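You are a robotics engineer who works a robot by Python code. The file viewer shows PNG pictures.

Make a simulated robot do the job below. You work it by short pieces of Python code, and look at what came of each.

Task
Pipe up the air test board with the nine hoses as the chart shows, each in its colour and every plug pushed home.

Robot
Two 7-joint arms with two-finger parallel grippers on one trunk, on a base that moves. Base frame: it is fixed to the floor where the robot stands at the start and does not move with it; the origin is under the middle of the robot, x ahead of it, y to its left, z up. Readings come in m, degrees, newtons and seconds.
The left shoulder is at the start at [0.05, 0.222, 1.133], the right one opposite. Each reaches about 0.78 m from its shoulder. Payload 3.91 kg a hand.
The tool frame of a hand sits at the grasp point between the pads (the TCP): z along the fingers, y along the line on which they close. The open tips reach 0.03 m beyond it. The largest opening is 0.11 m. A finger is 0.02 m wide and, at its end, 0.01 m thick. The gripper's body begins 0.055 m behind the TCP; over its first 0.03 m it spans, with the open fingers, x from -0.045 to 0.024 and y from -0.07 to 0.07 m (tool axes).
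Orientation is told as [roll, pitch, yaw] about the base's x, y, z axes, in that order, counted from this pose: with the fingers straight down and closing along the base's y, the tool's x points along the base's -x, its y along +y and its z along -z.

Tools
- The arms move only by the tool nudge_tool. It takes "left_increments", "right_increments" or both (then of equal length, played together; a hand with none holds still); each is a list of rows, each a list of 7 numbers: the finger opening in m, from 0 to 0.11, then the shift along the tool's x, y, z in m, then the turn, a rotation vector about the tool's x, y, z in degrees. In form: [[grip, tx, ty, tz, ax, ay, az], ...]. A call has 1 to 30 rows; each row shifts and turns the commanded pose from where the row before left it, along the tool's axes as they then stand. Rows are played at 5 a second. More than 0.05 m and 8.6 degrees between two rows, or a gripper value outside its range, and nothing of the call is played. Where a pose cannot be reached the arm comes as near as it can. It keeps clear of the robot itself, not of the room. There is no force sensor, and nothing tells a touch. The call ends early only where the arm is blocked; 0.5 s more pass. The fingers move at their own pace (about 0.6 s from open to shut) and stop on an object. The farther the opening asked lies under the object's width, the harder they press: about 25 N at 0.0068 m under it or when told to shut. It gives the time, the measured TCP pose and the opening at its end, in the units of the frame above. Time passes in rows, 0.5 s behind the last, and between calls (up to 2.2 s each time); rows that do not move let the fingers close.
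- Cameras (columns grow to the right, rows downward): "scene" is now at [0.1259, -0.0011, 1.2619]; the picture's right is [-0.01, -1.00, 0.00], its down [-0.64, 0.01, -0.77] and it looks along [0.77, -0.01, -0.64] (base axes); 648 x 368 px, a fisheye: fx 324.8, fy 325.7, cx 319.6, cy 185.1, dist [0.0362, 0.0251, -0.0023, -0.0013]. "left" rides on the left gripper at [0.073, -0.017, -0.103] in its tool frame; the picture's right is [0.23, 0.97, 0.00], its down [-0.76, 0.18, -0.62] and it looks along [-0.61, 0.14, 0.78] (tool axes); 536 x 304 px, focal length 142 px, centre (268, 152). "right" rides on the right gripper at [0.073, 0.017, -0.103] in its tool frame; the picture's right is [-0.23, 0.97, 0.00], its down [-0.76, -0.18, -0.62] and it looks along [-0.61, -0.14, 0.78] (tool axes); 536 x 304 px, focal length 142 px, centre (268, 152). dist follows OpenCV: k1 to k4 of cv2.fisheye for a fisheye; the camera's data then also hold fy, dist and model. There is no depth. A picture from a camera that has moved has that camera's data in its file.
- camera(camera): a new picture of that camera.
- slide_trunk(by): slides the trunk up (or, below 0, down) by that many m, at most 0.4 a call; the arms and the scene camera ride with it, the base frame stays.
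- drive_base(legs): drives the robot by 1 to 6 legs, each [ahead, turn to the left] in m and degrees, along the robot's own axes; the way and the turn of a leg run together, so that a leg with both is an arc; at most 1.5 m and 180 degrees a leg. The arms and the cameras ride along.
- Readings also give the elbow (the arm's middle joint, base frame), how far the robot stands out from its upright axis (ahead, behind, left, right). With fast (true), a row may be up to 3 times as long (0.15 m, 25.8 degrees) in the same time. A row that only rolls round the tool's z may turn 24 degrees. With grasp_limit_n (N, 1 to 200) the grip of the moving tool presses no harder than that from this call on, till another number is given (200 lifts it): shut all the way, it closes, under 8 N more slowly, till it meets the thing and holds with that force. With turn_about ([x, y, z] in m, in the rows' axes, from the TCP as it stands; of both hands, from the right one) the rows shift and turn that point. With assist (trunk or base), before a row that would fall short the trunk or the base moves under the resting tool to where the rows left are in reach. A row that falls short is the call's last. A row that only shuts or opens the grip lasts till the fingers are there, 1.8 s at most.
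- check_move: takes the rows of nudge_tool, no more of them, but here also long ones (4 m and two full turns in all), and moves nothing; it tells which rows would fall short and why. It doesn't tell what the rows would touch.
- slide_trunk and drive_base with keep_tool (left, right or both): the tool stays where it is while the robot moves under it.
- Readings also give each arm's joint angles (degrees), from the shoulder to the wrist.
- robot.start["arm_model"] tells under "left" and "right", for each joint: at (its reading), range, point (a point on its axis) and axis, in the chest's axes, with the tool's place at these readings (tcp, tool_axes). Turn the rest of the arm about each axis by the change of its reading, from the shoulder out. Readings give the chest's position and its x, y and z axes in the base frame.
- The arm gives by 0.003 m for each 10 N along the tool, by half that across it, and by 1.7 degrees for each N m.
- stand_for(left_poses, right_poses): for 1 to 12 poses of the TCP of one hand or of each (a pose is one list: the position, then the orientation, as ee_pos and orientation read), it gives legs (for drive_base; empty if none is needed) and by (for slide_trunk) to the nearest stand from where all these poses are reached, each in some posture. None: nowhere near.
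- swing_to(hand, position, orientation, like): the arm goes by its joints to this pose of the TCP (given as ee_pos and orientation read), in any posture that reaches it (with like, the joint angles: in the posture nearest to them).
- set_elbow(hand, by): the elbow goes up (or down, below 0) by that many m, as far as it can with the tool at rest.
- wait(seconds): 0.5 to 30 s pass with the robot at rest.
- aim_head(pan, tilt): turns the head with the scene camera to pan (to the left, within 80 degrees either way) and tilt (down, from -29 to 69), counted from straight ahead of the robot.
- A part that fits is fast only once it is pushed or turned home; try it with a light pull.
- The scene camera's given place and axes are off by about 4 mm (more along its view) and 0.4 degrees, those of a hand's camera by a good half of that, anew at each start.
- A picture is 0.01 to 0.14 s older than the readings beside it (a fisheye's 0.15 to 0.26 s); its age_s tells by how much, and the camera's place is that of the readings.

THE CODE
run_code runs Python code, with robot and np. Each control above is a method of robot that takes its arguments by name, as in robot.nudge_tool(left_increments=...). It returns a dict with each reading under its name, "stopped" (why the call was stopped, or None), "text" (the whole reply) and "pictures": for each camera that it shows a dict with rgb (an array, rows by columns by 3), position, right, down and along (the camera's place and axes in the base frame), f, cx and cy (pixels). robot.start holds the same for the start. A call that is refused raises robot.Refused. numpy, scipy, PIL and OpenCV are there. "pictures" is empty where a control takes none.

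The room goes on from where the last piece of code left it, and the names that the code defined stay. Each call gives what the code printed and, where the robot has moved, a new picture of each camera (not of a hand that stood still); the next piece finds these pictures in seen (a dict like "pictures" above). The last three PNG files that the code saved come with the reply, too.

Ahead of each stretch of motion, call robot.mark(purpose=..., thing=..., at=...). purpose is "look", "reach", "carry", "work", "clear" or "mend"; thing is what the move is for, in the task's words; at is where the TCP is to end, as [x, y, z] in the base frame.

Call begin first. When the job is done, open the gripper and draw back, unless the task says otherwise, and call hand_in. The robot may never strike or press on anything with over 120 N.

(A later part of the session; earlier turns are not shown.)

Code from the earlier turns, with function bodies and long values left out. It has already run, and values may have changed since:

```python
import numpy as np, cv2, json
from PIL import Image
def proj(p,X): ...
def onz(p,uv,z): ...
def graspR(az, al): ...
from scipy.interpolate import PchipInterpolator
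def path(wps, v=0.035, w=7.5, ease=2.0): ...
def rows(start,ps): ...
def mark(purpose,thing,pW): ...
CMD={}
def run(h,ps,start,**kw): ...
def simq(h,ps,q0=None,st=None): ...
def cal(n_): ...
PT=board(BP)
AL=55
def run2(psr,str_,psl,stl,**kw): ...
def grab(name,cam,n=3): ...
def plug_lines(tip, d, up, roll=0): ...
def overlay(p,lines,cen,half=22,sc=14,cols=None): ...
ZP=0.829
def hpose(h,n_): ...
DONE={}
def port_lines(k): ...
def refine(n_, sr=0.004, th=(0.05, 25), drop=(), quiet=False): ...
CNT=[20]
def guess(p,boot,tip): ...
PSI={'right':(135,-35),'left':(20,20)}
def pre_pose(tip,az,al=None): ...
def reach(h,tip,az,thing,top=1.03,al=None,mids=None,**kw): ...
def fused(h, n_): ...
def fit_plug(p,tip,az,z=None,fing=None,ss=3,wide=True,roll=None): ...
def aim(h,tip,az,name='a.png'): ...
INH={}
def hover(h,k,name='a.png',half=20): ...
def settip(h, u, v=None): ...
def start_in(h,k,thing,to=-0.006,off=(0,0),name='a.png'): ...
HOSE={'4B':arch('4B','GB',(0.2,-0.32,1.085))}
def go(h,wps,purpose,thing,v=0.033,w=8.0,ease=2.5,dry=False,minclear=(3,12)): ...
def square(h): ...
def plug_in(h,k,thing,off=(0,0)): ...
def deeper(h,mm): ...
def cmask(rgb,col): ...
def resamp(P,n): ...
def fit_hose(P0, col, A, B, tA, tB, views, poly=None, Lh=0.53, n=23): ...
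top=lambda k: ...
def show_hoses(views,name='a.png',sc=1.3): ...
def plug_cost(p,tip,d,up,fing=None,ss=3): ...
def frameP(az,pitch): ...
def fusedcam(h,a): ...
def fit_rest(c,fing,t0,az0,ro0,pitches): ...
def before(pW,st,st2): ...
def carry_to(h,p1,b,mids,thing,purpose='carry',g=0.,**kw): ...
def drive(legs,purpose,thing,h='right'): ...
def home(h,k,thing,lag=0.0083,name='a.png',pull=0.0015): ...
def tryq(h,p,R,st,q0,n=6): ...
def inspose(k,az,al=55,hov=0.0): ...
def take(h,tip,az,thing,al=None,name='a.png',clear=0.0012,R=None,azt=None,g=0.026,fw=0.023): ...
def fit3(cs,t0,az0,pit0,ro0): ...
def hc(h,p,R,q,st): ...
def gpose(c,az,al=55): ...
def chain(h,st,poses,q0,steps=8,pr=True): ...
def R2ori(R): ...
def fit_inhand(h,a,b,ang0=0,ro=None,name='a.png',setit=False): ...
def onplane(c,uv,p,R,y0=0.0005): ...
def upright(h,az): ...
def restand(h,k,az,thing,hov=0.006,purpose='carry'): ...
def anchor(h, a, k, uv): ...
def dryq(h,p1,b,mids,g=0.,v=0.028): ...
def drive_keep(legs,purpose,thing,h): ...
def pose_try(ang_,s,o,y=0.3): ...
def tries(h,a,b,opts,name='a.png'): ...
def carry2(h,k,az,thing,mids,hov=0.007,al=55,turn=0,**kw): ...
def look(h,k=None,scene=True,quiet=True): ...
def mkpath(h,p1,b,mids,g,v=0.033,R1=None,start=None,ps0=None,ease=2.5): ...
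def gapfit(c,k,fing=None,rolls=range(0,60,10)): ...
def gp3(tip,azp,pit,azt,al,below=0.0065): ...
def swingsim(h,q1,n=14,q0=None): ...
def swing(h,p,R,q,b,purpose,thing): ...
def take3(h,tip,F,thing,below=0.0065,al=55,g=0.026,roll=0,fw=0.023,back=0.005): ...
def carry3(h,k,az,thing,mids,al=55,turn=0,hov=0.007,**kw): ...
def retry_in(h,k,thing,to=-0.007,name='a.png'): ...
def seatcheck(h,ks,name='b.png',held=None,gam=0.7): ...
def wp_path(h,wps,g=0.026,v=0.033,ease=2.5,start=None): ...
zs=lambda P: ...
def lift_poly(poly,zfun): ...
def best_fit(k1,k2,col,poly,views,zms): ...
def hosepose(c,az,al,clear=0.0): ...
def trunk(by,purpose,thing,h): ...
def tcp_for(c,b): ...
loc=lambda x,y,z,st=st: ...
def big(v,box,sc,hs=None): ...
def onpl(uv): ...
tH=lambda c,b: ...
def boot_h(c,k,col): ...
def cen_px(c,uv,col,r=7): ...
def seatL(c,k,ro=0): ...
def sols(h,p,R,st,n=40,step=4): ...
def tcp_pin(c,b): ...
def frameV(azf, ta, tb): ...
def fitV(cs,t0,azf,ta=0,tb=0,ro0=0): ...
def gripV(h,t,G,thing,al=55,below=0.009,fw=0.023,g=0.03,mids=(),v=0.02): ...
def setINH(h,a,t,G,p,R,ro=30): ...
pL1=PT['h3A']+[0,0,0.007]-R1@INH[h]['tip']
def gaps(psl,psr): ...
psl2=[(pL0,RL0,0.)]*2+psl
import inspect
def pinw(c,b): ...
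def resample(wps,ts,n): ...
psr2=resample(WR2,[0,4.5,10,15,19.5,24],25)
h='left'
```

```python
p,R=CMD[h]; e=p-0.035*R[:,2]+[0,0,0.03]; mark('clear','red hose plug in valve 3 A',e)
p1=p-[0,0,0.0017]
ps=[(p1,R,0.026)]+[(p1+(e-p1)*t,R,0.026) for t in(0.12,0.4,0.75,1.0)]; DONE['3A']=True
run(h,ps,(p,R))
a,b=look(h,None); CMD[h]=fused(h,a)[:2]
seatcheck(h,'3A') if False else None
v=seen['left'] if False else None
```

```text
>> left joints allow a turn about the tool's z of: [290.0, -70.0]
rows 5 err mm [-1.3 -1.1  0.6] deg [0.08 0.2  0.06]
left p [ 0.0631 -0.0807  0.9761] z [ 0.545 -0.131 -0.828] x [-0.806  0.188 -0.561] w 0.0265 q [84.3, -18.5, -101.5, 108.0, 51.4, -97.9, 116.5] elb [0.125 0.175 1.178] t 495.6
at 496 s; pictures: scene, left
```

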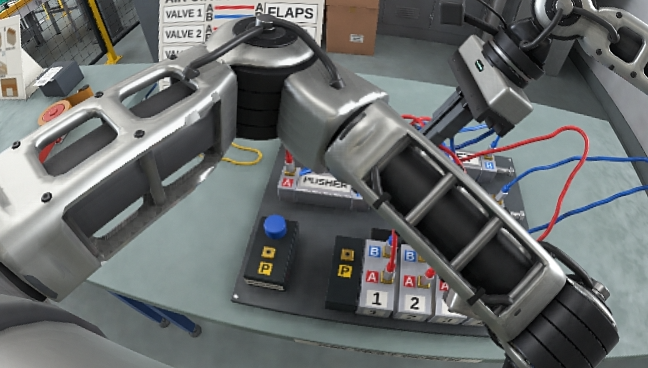

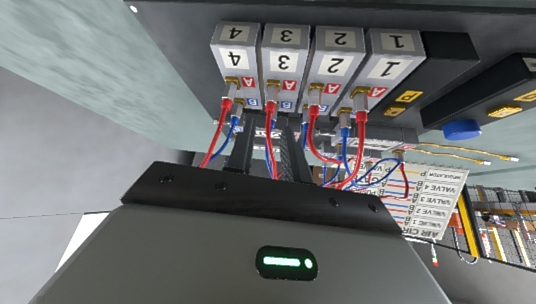

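```python
seatcheck(h,['4A','3A','2A','1A'])
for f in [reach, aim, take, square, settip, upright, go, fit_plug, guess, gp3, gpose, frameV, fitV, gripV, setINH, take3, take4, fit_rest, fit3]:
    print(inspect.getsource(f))
```

```text
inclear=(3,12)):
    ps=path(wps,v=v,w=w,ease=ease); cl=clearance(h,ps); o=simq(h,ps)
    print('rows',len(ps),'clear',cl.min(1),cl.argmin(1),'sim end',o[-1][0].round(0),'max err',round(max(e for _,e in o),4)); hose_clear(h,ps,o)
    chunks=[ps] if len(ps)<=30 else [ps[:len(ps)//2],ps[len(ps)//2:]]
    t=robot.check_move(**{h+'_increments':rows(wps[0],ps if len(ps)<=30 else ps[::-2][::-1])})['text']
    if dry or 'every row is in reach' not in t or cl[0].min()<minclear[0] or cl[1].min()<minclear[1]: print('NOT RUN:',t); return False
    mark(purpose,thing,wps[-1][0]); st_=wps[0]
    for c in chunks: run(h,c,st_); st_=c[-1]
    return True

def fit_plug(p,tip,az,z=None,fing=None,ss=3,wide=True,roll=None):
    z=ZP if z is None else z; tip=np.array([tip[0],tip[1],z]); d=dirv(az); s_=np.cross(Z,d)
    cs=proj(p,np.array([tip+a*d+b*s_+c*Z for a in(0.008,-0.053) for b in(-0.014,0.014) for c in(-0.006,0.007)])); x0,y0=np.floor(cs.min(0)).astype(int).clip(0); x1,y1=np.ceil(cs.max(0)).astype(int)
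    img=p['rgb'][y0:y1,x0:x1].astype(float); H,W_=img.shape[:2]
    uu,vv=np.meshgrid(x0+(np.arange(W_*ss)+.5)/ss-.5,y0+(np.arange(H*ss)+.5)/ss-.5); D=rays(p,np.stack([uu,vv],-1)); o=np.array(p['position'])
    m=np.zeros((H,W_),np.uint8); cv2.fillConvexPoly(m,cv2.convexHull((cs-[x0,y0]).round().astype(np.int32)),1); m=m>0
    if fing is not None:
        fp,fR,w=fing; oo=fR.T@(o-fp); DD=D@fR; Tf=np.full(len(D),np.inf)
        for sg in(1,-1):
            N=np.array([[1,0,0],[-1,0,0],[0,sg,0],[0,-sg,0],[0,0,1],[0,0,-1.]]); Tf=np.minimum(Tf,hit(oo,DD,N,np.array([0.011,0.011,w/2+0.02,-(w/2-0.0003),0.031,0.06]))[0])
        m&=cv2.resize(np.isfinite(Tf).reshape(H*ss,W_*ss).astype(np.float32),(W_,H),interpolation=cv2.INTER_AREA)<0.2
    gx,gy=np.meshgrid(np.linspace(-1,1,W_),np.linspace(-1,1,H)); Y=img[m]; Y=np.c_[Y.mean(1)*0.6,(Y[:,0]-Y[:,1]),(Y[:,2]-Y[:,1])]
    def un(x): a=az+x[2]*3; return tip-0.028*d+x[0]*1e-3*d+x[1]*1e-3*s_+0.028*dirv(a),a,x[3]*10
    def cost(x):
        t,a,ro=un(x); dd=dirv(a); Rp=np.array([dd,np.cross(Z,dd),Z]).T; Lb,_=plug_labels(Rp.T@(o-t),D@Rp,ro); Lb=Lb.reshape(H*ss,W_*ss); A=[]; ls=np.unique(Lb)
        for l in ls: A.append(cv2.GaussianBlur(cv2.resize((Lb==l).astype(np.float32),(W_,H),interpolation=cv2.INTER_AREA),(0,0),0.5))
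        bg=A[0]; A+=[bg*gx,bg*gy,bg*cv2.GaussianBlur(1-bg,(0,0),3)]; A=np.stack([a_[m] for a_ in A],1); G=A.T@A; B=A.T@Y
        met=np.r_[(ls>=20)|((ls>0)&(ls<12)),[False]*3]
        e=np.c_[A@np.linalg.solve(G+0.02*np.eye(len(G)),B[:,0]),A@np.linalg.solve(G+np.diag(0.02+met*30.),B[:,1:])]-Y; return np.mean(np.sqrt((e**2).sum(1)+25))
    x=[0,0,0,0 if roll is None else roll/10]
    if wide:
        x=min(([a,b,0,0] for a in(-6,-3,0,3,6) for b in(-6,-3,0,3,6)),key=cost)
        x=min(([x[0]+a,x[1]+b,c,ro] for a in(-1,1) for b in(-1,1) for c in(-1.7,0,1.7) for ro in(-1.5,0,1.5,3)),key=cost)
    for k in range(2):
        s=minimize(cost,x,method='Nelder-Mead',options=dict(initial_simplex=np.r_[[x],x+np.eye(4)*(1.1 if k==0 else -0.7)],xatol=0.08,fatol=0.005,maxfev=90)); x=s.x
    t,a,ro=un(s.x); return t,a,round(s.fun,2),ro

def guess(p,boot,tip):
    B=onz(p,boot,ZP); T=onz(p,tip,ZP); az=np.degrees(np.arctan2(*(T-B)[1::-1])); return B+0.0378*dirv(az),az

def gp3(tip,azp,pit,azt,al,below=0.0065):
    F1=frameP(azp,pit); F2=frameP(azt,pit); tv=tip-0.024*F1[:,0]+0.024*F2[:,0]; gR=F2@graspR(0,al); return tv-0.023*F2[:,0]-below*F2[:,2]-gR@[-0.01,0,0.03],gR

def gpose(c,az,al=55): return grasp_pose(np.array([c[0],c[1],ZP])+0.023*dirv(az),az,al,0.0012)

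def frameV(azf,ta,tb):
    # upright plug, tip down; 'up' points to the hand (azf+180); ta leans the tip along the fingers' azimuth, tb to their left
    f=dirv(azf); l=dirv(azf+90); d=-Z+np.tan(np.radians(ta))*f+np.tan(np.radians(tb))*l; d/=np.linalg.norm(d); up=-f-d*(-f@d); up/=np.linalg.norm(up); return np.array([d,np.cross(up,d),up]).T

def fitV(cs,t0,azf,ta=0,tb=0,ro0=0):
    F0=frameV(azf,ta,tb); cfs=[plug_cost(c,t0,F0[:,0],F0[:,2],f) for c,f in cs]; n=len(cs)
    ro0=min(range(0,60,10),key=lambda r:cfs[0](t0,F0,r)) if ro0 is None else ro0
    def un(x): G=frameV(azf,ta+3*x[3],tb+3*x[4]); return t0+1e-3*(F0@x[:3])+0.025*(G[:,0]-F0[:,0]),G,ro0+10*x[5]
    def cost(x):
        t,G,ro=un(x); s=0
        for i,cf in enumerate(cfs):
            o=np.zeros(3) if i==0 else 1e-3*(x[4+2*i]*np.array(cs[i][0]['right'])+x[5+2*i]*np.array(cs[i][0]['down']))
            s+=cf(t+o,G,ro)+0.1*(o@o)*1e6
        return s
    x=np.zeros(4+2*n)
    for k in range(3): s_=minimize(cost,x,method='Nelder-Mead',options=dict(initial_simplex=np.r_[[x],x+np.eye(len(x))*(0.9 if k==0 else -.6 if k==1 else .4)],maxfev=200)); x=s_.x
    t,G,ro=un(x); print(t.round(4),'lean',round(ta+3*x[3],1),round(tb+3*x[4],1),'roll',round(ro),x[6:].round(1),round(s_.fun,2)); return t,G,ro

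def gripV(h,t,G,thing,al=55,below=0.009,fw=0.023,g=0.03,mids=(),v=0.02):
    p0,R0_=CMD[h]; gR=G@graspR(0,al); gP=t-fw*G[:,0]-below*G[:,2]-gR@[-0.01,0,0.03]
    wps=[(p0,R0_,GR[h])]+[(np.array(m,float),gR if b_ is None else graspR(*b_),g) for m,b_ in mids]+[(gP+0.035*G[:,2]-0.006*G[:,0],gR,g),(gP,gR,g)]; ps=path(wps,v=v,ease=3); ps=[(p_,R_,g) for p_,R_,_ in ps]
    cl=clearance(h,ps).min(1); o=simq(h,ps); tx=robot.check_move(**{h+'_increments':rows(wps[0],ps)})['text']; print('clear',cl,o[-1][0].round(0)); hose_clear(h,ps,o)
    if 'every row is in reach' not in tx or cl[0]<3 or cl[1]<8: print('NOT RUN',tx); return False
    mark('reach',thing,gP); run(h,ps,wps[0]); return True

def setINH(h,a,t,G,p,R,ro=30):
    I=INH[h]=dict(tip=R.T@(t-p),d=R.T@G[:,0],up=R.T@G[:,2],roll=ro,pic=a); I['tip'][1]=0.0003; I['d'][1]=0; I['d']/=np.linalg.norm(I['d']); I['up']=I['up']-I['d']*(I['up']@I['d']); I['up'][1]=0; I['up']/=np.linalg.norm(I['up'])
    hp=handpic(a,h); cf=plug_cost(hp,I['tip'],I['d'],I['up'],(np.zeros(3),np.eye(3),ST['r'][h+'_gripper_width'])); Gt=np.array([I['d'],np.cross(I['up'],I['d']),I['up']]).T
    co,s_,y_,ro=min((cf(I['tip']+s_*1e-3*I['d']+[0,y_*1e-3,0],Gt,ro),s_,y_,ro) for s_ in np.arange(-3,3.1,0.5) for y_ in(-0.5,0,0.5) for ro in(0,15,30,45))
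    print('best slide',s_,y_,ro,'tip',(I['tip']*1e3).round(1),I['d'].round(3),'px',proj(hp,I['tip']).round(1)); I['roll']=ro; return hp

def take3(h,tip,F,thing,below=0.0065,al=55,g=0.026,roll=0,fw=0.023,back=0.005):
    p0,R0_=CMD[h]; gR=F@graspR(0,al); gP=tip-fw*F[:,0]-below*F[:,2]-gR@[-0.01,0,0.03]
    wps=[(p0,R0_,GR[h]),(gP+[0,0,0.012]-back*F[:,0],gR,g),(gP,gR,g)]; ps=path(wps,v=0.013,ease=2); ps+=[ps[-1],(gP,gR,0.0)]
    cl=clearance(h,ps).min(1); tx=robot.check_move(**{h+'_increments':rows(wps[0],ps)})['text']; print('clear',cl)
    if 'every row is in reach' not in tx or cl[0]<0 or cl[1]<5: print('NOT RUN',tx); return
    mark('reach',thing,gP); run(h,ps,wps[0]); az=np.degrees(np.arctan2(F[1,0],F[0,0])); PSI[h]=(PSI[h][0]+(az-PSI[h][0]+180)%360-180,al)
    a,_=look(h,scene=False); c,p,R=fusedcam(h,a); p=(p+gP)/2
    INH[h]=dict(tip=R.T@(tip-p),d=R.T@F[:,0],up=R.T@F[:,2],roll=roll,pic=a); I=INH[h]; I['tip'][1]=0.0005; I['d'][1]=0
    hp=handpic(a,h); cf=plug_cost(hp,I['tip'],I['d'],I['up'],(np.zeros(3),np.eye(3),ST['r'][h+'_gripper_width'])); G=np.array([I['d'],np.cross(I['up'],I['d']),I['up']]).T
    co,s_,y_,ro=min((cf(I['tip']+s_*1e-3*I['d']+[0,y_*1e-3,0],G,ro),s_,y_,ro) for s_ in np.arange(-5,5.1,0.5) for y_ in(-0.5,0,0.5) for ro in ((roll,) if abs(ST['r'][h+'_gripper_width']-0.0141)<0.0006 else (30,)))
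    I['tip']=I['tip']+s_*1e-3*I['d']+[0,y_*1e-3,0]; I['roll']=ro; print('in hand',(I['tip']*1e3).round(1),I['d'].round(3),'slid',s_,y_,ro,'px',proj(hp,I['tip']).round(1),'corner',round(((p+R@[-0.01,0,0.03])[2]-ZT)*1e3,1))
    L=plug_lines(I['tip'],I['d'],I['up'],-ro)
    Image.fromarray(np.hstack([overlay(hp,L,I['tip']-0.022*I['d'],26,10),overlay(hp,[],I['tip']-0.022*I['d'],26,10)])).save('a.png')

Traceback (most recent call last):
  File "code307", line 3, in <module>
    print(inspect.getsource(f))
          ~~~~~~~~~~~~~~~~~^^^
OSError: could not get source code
at 496 s; pictures: b.png
```

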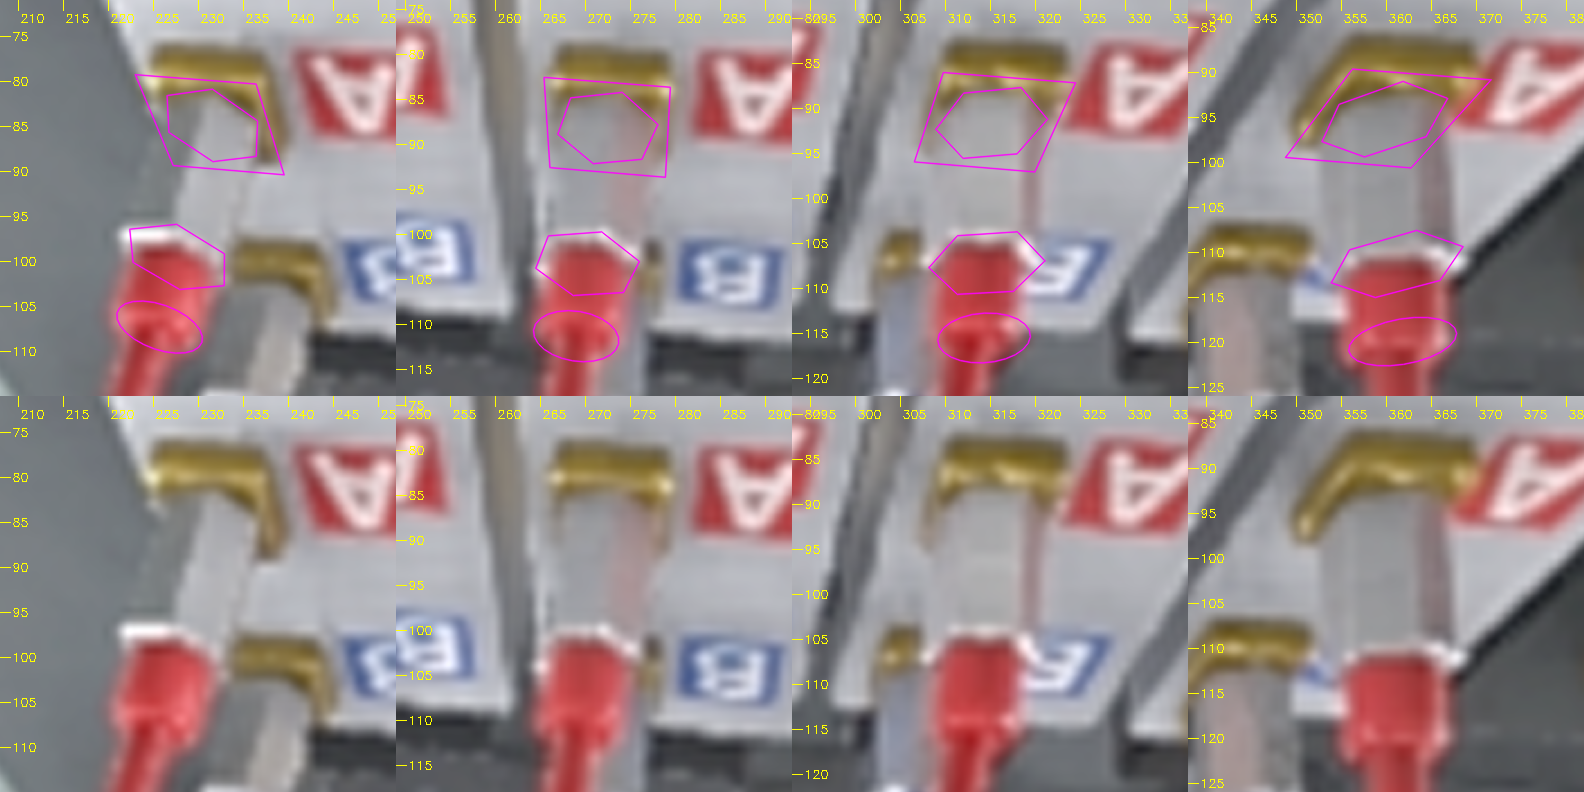

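```python
Y1=np.array([0.351,0.582,ZP]); Y2=np.array([0.399,0.579,ZP])
print(AL, pre_pose(Y1,80)[0], CMD['left'][0], PSI)
# rough model of the red 3A loop for clearance
pin=CMD['right'][0]+CMD['right'][1]@[-0.005,0,0.027]
K=np.array([PT['h3A']+[0,0,0.04],PT['h3A']+[0.01,0.003,0.09],[0.16,-0.055,1.02],pin,[0.235,0.08,1.04],[0.262,0.17,1.0],PT['hPA']+[0,0,0.04]])
HOSE['3A']=PchipInterpolator(np.arange(7),K)(np.linspace(0,6,30))
p0,R0_=CMD['left']; p1,R1=pre_pose(Y1,80)
WL=[((0.05,-0.03,1.03),(160,-33)),((0.09,0.12,1.06),(135,-25)),((0.19,0.33,1.03),(105,5)),((0.30,0.49,0.94),(84,42)),(p1,R1)]
psl=wp_path('left',WL,g=0.026,v=0.035)
print(robot.check_move(left_increments=rows(CMD['left'],psl))['text'])
print(gaps(psl,[(CMD['right'][0],CMD['right'][1])]*len(psl)))
```

```text
55 [0.3395 0.5166 0.8866] [ 0.0633 -0.0809  0.9761] {'right': (98, 28), 'left': (167, -35)}
left rows 25 clear [39 59] [[84, -18, -101, 110, 51, -99, 116], [95, 3, -92, 135, 63, -94, 106], [89, 43, -80, 141, 80, -83, 52], [93, 62, -87, 129, 93, -88, 3], [94, 61, -96, 109, 84, -99, -31], [87, 54, -105, 91, 58, -96, -51], [74, 42, -106, 69, 38, -89, -55], [74, 42, -106, 69, 38, -89, -55]] 0.0149
to hoses: hand [21, 53, 71, 86, 106, 109, 118, 145, 161, 177, 166, 135, 124] arm [138, 163, 217, 243, 239, 240, 232, 224, 214, 196, 171, 140, 130]
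left hand would fall short: row 8, 9 (row 8: joint 4 at its end (1 is at the shoulder); short by 0.022 m and 4.0 degrees; another posture of the arm reaches the last pose; with assist the robot looks for a place from which the rows are in reach)
[69, 70, 67, 72, 78, 87, 96, 111, 129, 140, 154, 168, 181, 193, 209, 226, 241, 249, 258, 270, 282, 289, 292, 298, 301]
at 496 s; pictures: scene
```

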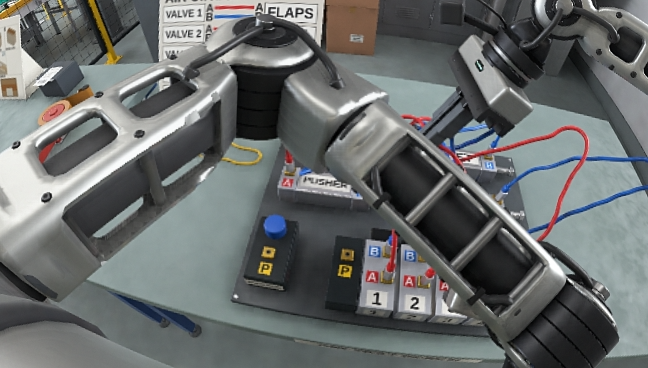

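```python
for WL in ([((0.06,-0.025,1.035),(160,-28)),((0.125,0.11,1.055),(135,-15)),((0.205,0.33,1.03),(105,12)),((0.30,0.48,0.945),(84,44)),(p1,R1)],):
    psl=wp_path('left',WL,g=0.026,v=0.035)
    print(robot.check_move(left_increments=rows(CMD['left'],psl))['text'])
    print(gaps(psl,[(CMD['right'][0],CMD['right'][1])]*len(psl)))
```

```text
left rows 24 clear [39 59] [[84, -17, -100, 109, 52, -99, 116], [94, 7, -89, 129, 71, -92, 97], [96, 39, -88, 129, 89, -83, 43], [97, 54, -93, 119, 95, -94, -1], [96, 55, -103, 104, 78, -102, -34], [85, 49, -110, 85, 51, -94, -51], [75, 42, -107, 69, 39, -88, -54]] 0.0001
to hoses: hand [20, 47, 63, 67, 81, 87, 111, 138, 158, 159, 138, 126] arm [138, 167, 213, 217, 205, 205, 205, 203, 189, 165, 143, 131]
every row is in reach
[67, 63, 52, 54, 51, 50, 56, 76, 90, 102, 119, 137, 157, 179, 200, 214, 224, 236, 250, 269, 277, 288, 297, 301]
at 496 s; pictures: scene
```

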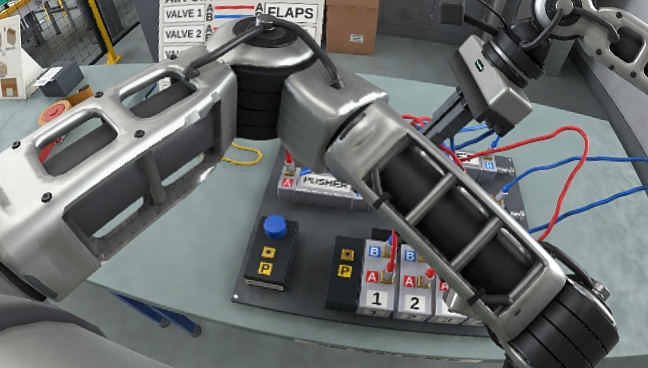

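```python
h='left'
mark('reach','yellow hose plug',p1); run(h,psl,CMD[h]); PSI[h]=(80,55)
t,az=aim(h,Y1,80)
```

```text
>> left joints allow a turn about the tool's z of: [130.0, -280.0]
rows 24 err mm [-3.6  2.3  3.1] deg [ 0.37 -0.18  0.19]
left p [0.3359 0.5189 0.8897] z [ 0.141  0.811 -0.568] x [0.095 0.56  0.823] w 0.0265 q [76.8, 42.6, -110.3, 70.6, 40.4, -88.7, -52.8] elb [0.086 0.479 1.147] t 500.9
no marks
spread [[-0.7, 1.1, -0.1], [-1.1, 0.3, -0.1]]
plug [0.3529 0.5853 0.829 ] 82.2 9.7 roll 1 moved [1.9 3.3 0. ] 2.2
at 501 s; pictures: scene, left, a.png
```

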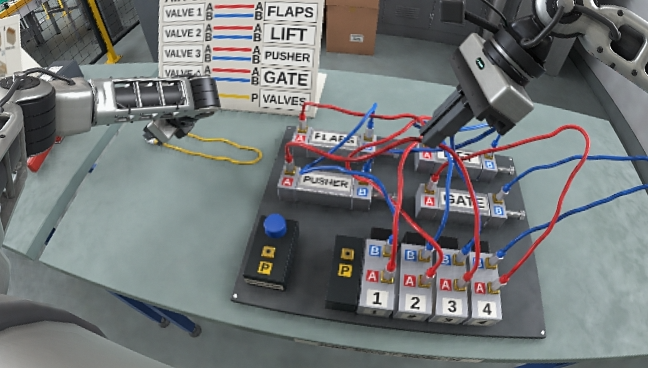

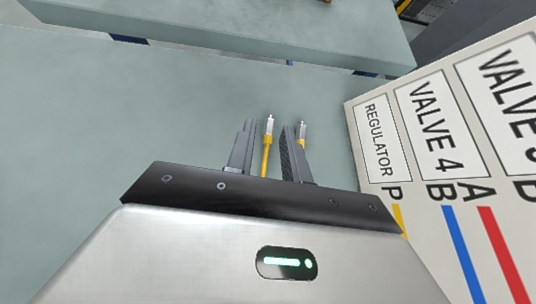

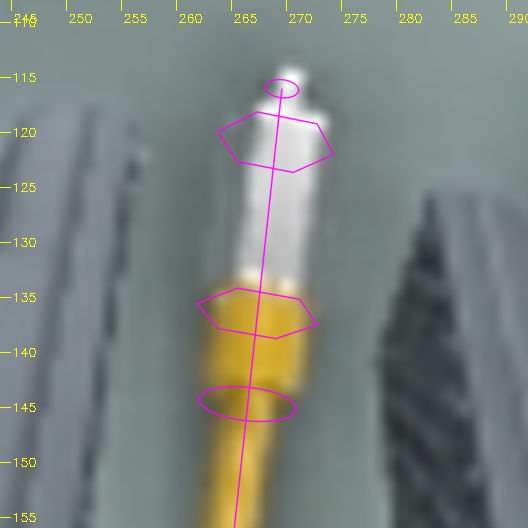

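```python
take(h,t,az,'yellow hose plug',clear=0.0005); print(INH[h], PSI[h])
```

```text
>> left joints allow a turn about the tool's z of: [120.0, -260.0]
rows 8 err mm [1.8 0.3 0.2] deg [-0.14 -0.27  0.15]
left p [0.349  0.5441 0.8486] z [ 0.112  0.81  -0.575] x [0.073 0.57  0.818] w 0.0143 q [71.8, 36.8, -111.5, 54.3, 42.8, -79.5, -54.3] elb [0.098 0.453 1.119] t 502.9
no marks
spread [[-0.4, 0.9, -0.2], [-0.6, -1.0, -0.4]] corner above table mm 0.5
in hand [ 8.4  0.8 45.7] [0.574 0.021 0.818] roll 4 8.11 px [269.4 116. ]
{'tip': array([0.0084, 0.0008, 0.0457]), 'd': array([0.5745, 0.0205, 0.8183]), 'up': array([ 0.8184,  0.0036, -0.5746]), 'roll': np.float64(4.450500954171837), 'pic': 'L160'} (np.float64(82.19024031899488), 55)
at 503 s; pictures: scene, left, a.png
```

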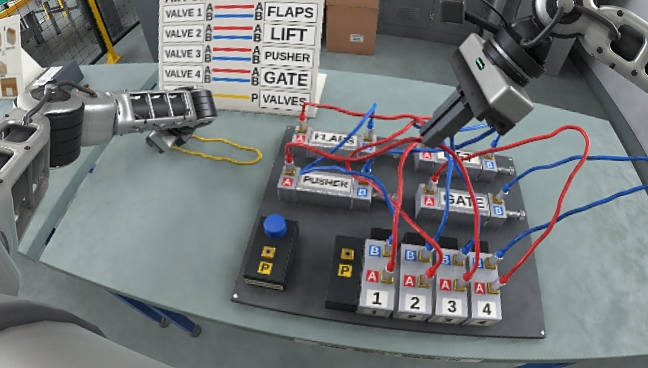

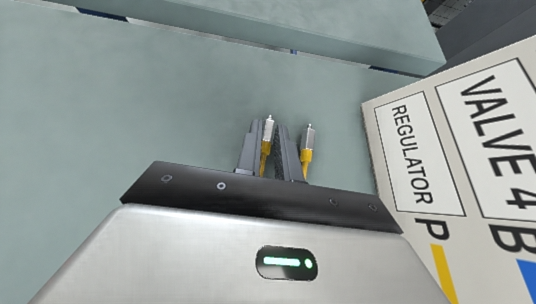

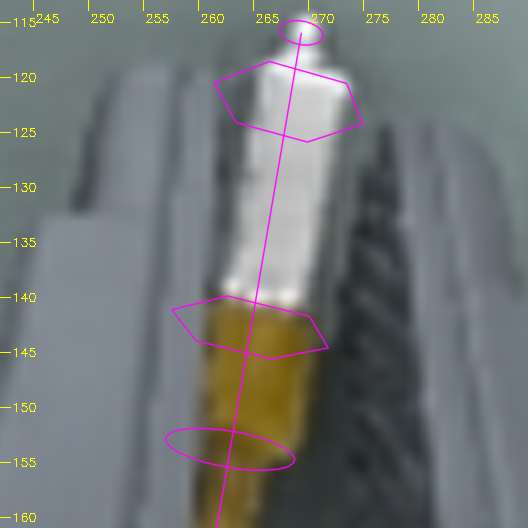

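```python
square(h)
M=[((0.322,0.535,0.905),(84,47)),((0.215,0.455,0.995),(100,12)),((0.155,0.29,1.025),(120,-14)),((0.128,0.14,0.995),(143,-30)),((0.022,),(150,-35))]
carry3(h,'VP',-30,'yellow hose plug',M,dry=True)
```

```text
end [0.1099 0.0956 0.9288]
[[71, 38, -109, 56, 41, -81, -55], [78, 55, -98, 82, 50, -93, -58], [85, 69, -90, 102, 75, -97, -47], [89, 75, -88, 119, 91, -89, -26], [90, 71, -89, 133, 88, -75, 7], [84, 52, -92, 141, 62, -72, 53], [71, 30, -101, 139, 29, -86, 84], [69, 31, -103, 138, 25, -84, 85]]
rows 27 clear [ 5 25] [0 0] sim end [  69.   31. -103.  138.   25.  -84.   85.] max err 0.0071
to hoses: hand [146, 157, 185, 217, 229, 214, 191, 152, 115, 83, 58, 42, 37, 41] arm [151, 162, 190, 223, 254, 268, 265, 257, 243, 224, 202, 191, 168, 156]
NOT RUN: every row is in reach
at 503 s; pictures: scene
```

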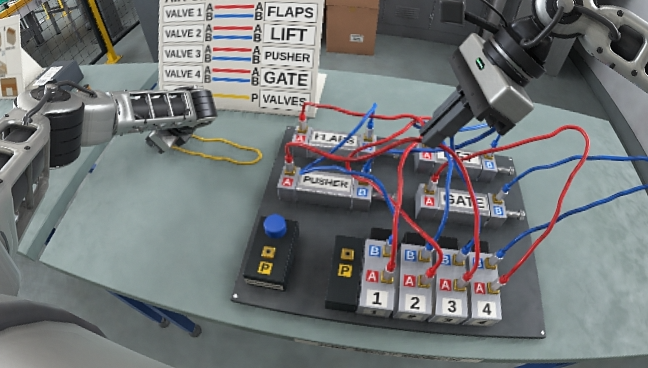

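```python
for az_,M in ((-25,[((0.322,0.535,0.905),(84,47)),((0.22,0.455,0.995),(100,12)),((0.168,0.29,1.02),(120,-12)),((0.14,0.135,0.985),(146,-27)),((0.018,),(155,-34))]),):
    p0,R0_=CMD[h]; ps_=PSI[h]; R1=upright(h,az_); pe=PT['hVP']+[0,0,0.007]-R1@INH[h]['tip']
    wps=[(p0,R0_,0.)]+[(np.array(m,float) if len(m)==3 else pe+[0,0,m[0]],graspR(*b),0.) for m,b in M]+[(pe,R1,0.)]
    ps=path(wps,v=0.028,w=8,ease=3); o=simq(h,ps); print([round(x[0][3]) for x in o],max(x[1] for x in o))
    print([round((p+R@INH[h]['tip'])[2],3) for p,R,g in ps][-10:]); print([np.round((p+R@INH[h]['tip']-PT['hVP'])*1e3).tolist() for p,R,g in ps][-6:])
```

```text
[56, 61, 68, 75, 82, 87, 92, 97, 101, 106, 109, 113, 116, 120, 123, 127, 130, 133, 135, 136, 137, 138, 139, 139, 138, 138, 137] 8.544331692007279e-05
[np.float64(0.97), np.float64(0.966), np.float64(0.96), np.float64(0.953), np.float64(0.944), np.float64(0.934), np.float64(0.921), np.float64(0.904), np.float64(0.891), np.float64(0.887)]
[[26.0, 51.0, 64.0], [18.0, 28.0, 54.0], [6.0, 10.0, 42.0], [-1.0, 1.0, 25.0], [-0.0, 0.0, 11.0], [0.0, 0.0, 7.0]]
at 503 s; pictures: none, as the robot has not moved
```

```python
e=carry3(h,'VP',-25,'yellow hose plug',M)
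```

```text
end [0.1092 0.0941 0.9288]
rows 27 clear [ 5 25] [0 0] sim end [  71.   27. -106.  137.   26.  -87.   93.] max err 0.0001
to hoses: hand [146, 157, 185, 218, 229, 211, 186, 144, 105, 71, 44, 34, 37, 40] arm [151, 162, 190, 224, 254, 265, 258, 245, 228, 207, 186, 181, 164, 153]
>> left joints allow a turn about the tool's z of: [330.0, -140.0]
rows 27 err mm [-0.2 -0.7  0.4] deg [-0.14  0.03  0.01]
left p [0.109  0.0934 0.9292] z [ 0.518 -0.249 -0.818] x [-0.744  0.341 -0.575] w 0.0143 q [67.5, 27.7, -102.7, 137.0, 24.4, -88.7, 89.7] elb [0.115 0.407 1.098] t 508.8
marks ['l1A', 'l1B', 'l2A', 'l3A', 'lPA', 'lFA', 'hRP', 'lRP', 'hVP', 'lVP']
tip-hole mm [ 0.5 -0.9  7.5] axis [ 0.004 -0.003 -1.   ] hole px resid [-0.22  0.14]
at 509 s; pictures: scene, left, a.png
```

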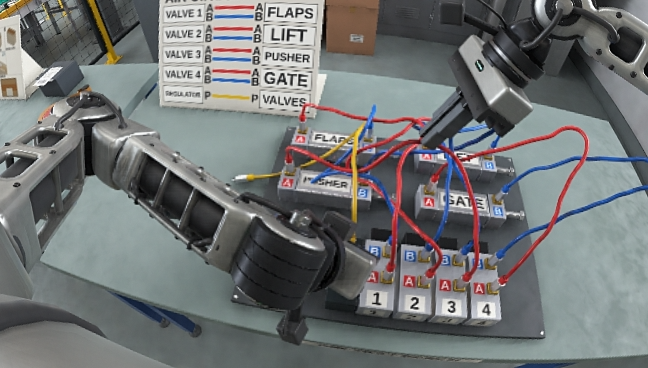

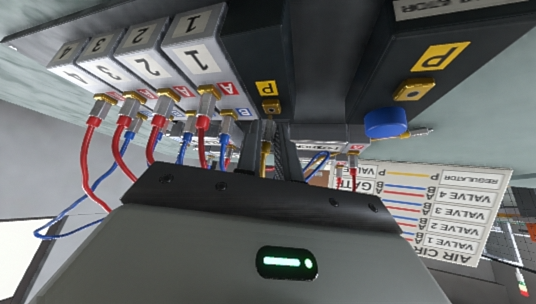

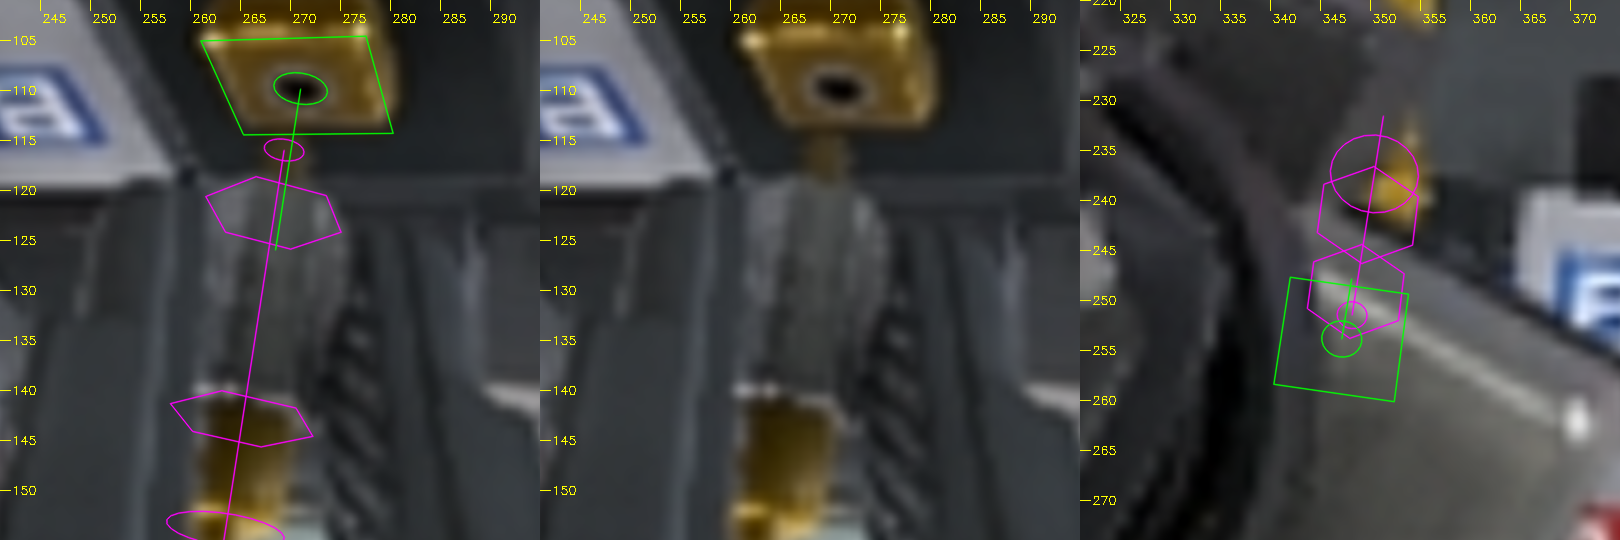

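```python
start_in(h,'VP','yellow hose',to=-0.0055)
```

```text
correct [ 0.5 -0.9  7.5]
>> left joints allow a turn about the tool's z of: [330.0, -140.0]
rows 6 err mm [1.  0.1 8.9] deg [-0.22 -0.94  0.09]
left p [0.11   0.0944 0.9251] z [ 0.536 -0.252 -0.806] x [-0.732  0.336 -0.592] w 0.0143 q [66.4, 28.1, -103.9, 136.7, 21.3, -88.2, 89.9] elb [0.107 0.414 1.098] t 510.5
tip-hole [1.1 0.3 2. ] lag [0.3 0.5 7.1]
at 511 s; pictures: scene, left, a.png
```

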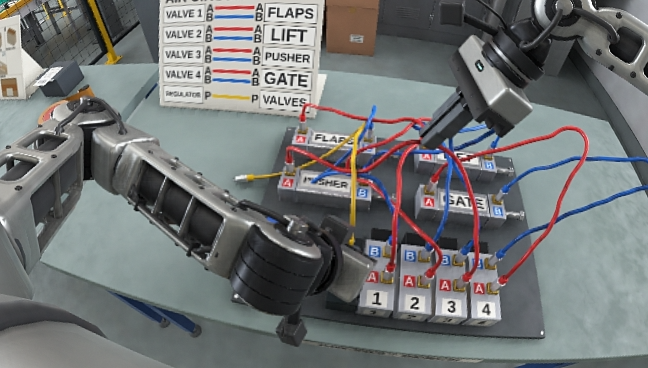

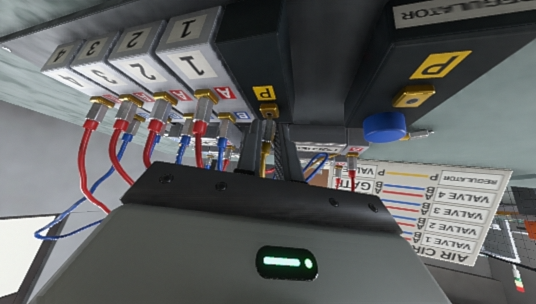

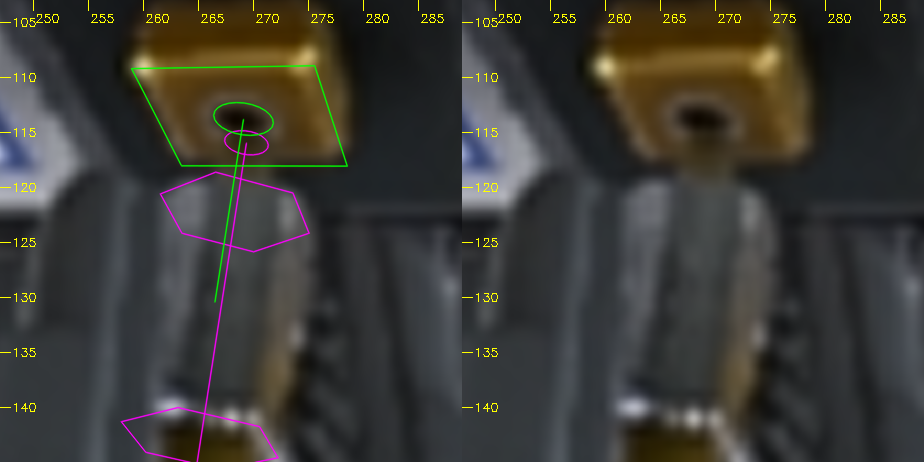

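```python
print(PT['hVP'],PT['hRP'],PT['h1A'])
a='L%d'%CNT[0]; c=cal(a); p,R=hpose(h,a); I=INH[h]
uv=proj(c,p+R@I['tip']); T=onz(c,uv,PT['hVP'][2]); print(uv,(T-PT['hVP'])*1e3, R.T@(T-p)*1e3, I['tip']*1e3)
grab('X',h,8); refine('X',0.006,(0.09,15),drop=('hVP',),quiet=True); c=cal('X'); c2=dict(c); c2['rgb']=np.clip(255*(c['rgb']/255.)**0.6*1.1,0,255).astype(np.uint8)
L=plug_lines(T,R@I['d'],R@I['up'],-I['roll'])+port_lines('VP'); cols=[(255,0,255)]*5+[(0,255,0)]*3
Image.fromarray(np.hstack([overlay(c2,L,PT['hVP']+[0,0,0.016],27,14,cols),overlay(c2,[],PT['hVP']+[0,0,0.016],27,14)])).save('a.png')
```

```text
[0.127  0.0864 0.8796] [0.1106 0.2039 0.8793] [0.0996 0.0244 0.8799]
[269.3592 115.9499] [ 4.4317 -0.7488  0.    ] [ 6.7585  1.1887 49.3508] [ 8.3551  0.7608 45.679 ]
at 511 s; pictures: a.png
```

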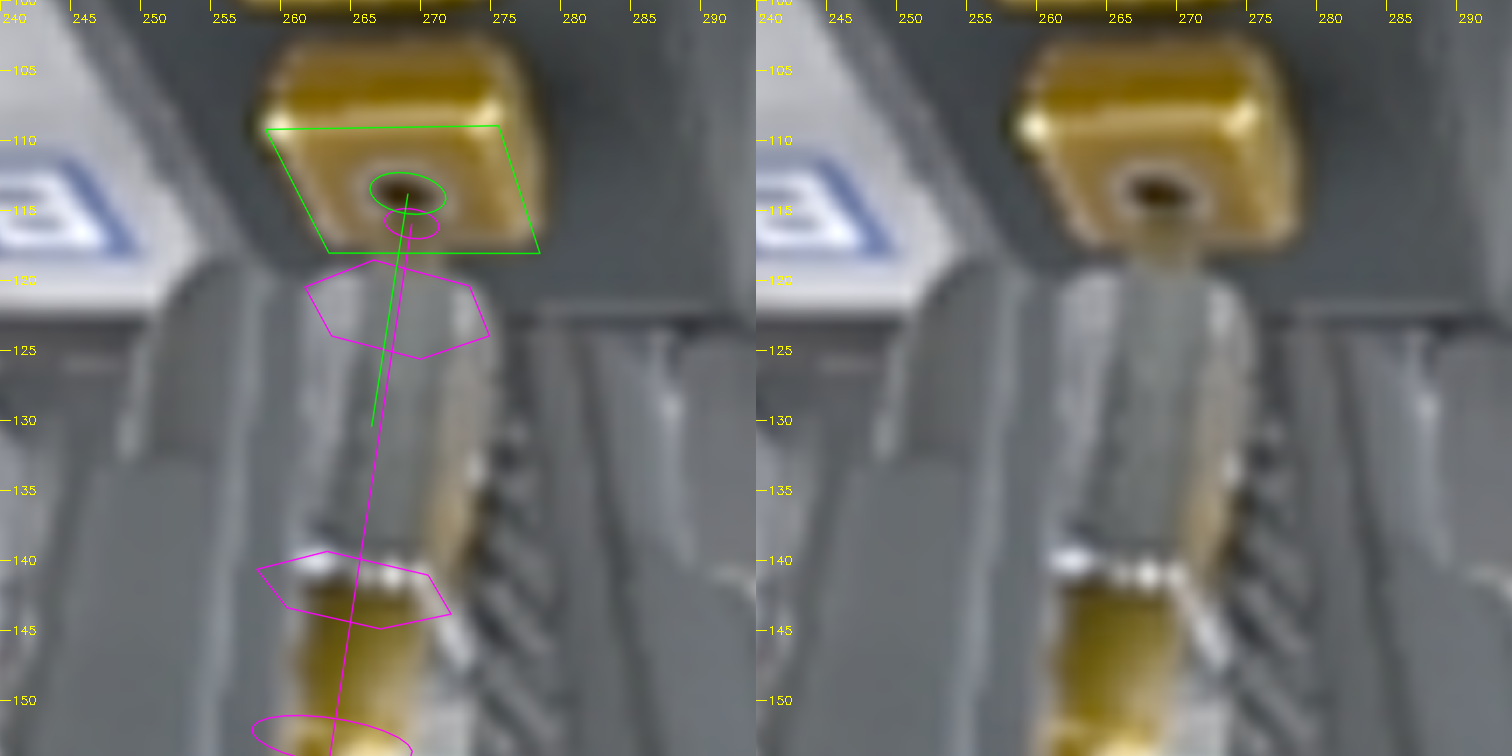

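```python
I['tip']=R.T@(T-p); settip(h,269.2); retry_in(h,'VP','yellow hose',to=-0.0065)
```

```text
correct [ 3.2 -1.2 -7.5]
>> left joints allow a turn about the tool's z of: [330.0, -140.0]
rows 7 err mm [ 1.3 -0.4  3.2] deg [-0.12 -0.54  0.13]
left p [0.1071 0.0951 0.9205] z [ 0.53 -0.25 -0.81] x [-0.737  0.337 -0.586] w 0.014 q [65.7, 28.2, -104.0, 136.8, 21.0, -88.4, 89.8] elb [0.107 0.414 1.088] t 512.2
tip-hole [ 1.4 -0.7 -3.3] lag [ 0.9 -0.6  2.9]
at 513 s; pictures: scene, left, a.png
```

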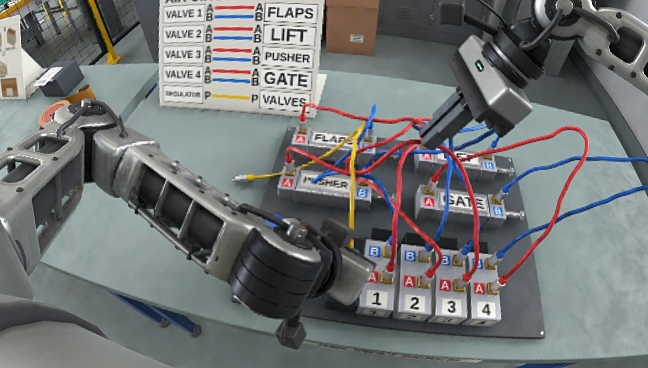

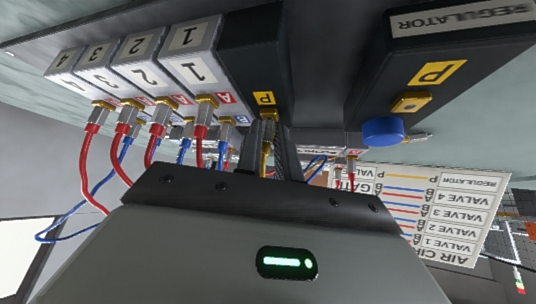

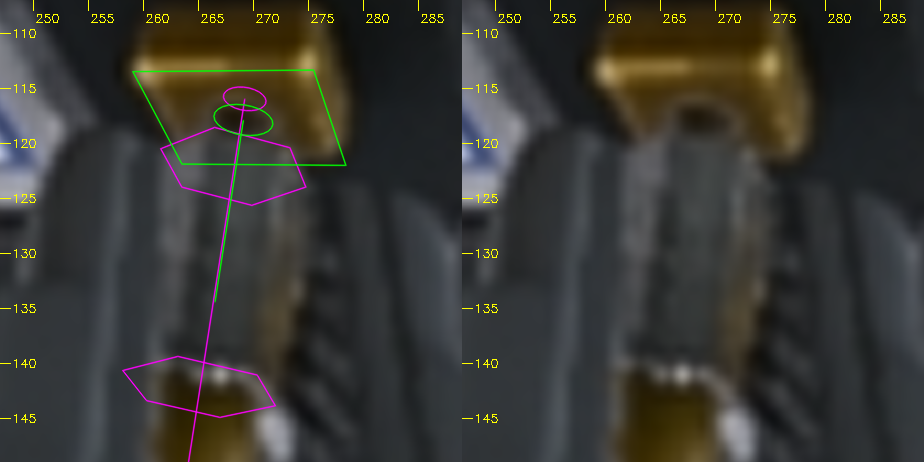

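```python
home(h,'VP','yellow hose',lag=0.0093,pull=0.0005)
```

```text
>> left joints allow a turn about the tool's z of: [330.0, -140.0]
rows 9 err mm [ 0.7 -0.7 -2.1] deg [0.24 0.06 0.09]
left p [0.1064 0.0948 0.9142] z [ 0.522 -0.245 -0.817] x [-0.743  0.341 -0.576] w 0.014 q [65.7, 27.8, -104.8, 136.0, 21.1, -87.8, 90.3] elb [0.11  0.412 1.09 ] t 514.5
tip-hole [ 1.2 -0.9 -9.8] lag [ 1.1 -1.1 -2.3]
at 515 s; pictures: scene, left, a.png
```

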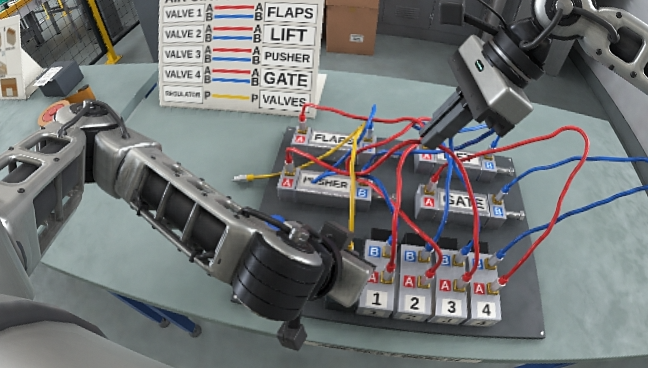

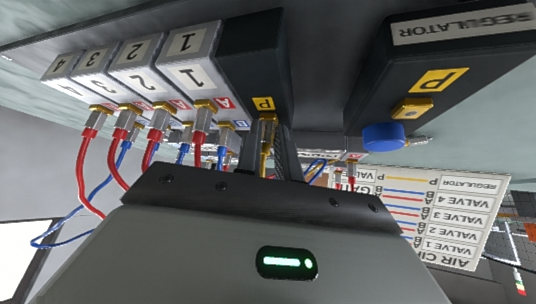

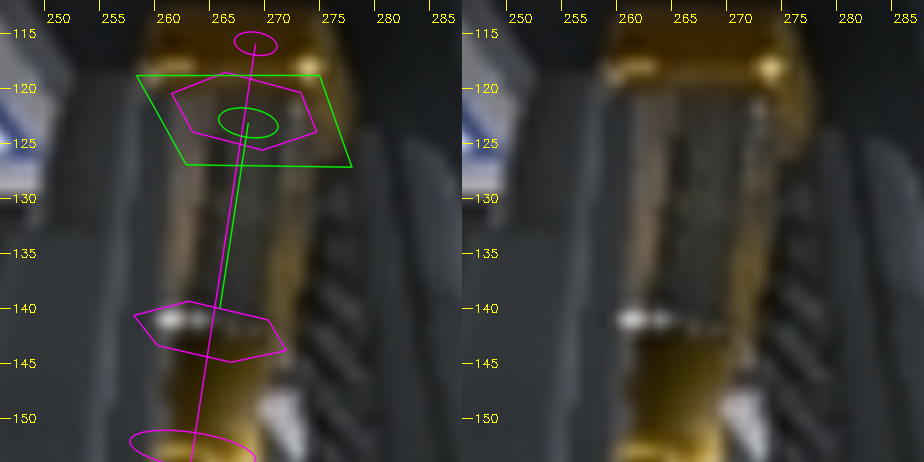

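```python
grab('S','scene',4); refine('S',0.003,(0.13,15),quiet=True); s=cal('S')
grab('Rr','right',4); refine('Rr',0.006,(0.09,15),quiet=True); r=cal('Rr')
Image.fromarray(big(s,(210,90,450,260),7,[])).save('a.png')
Image.fromarray(big(r,(170,0,400,180),7,[])).save('b.png')
```

```text
at 515 s; pictures: a.png, b.png
```

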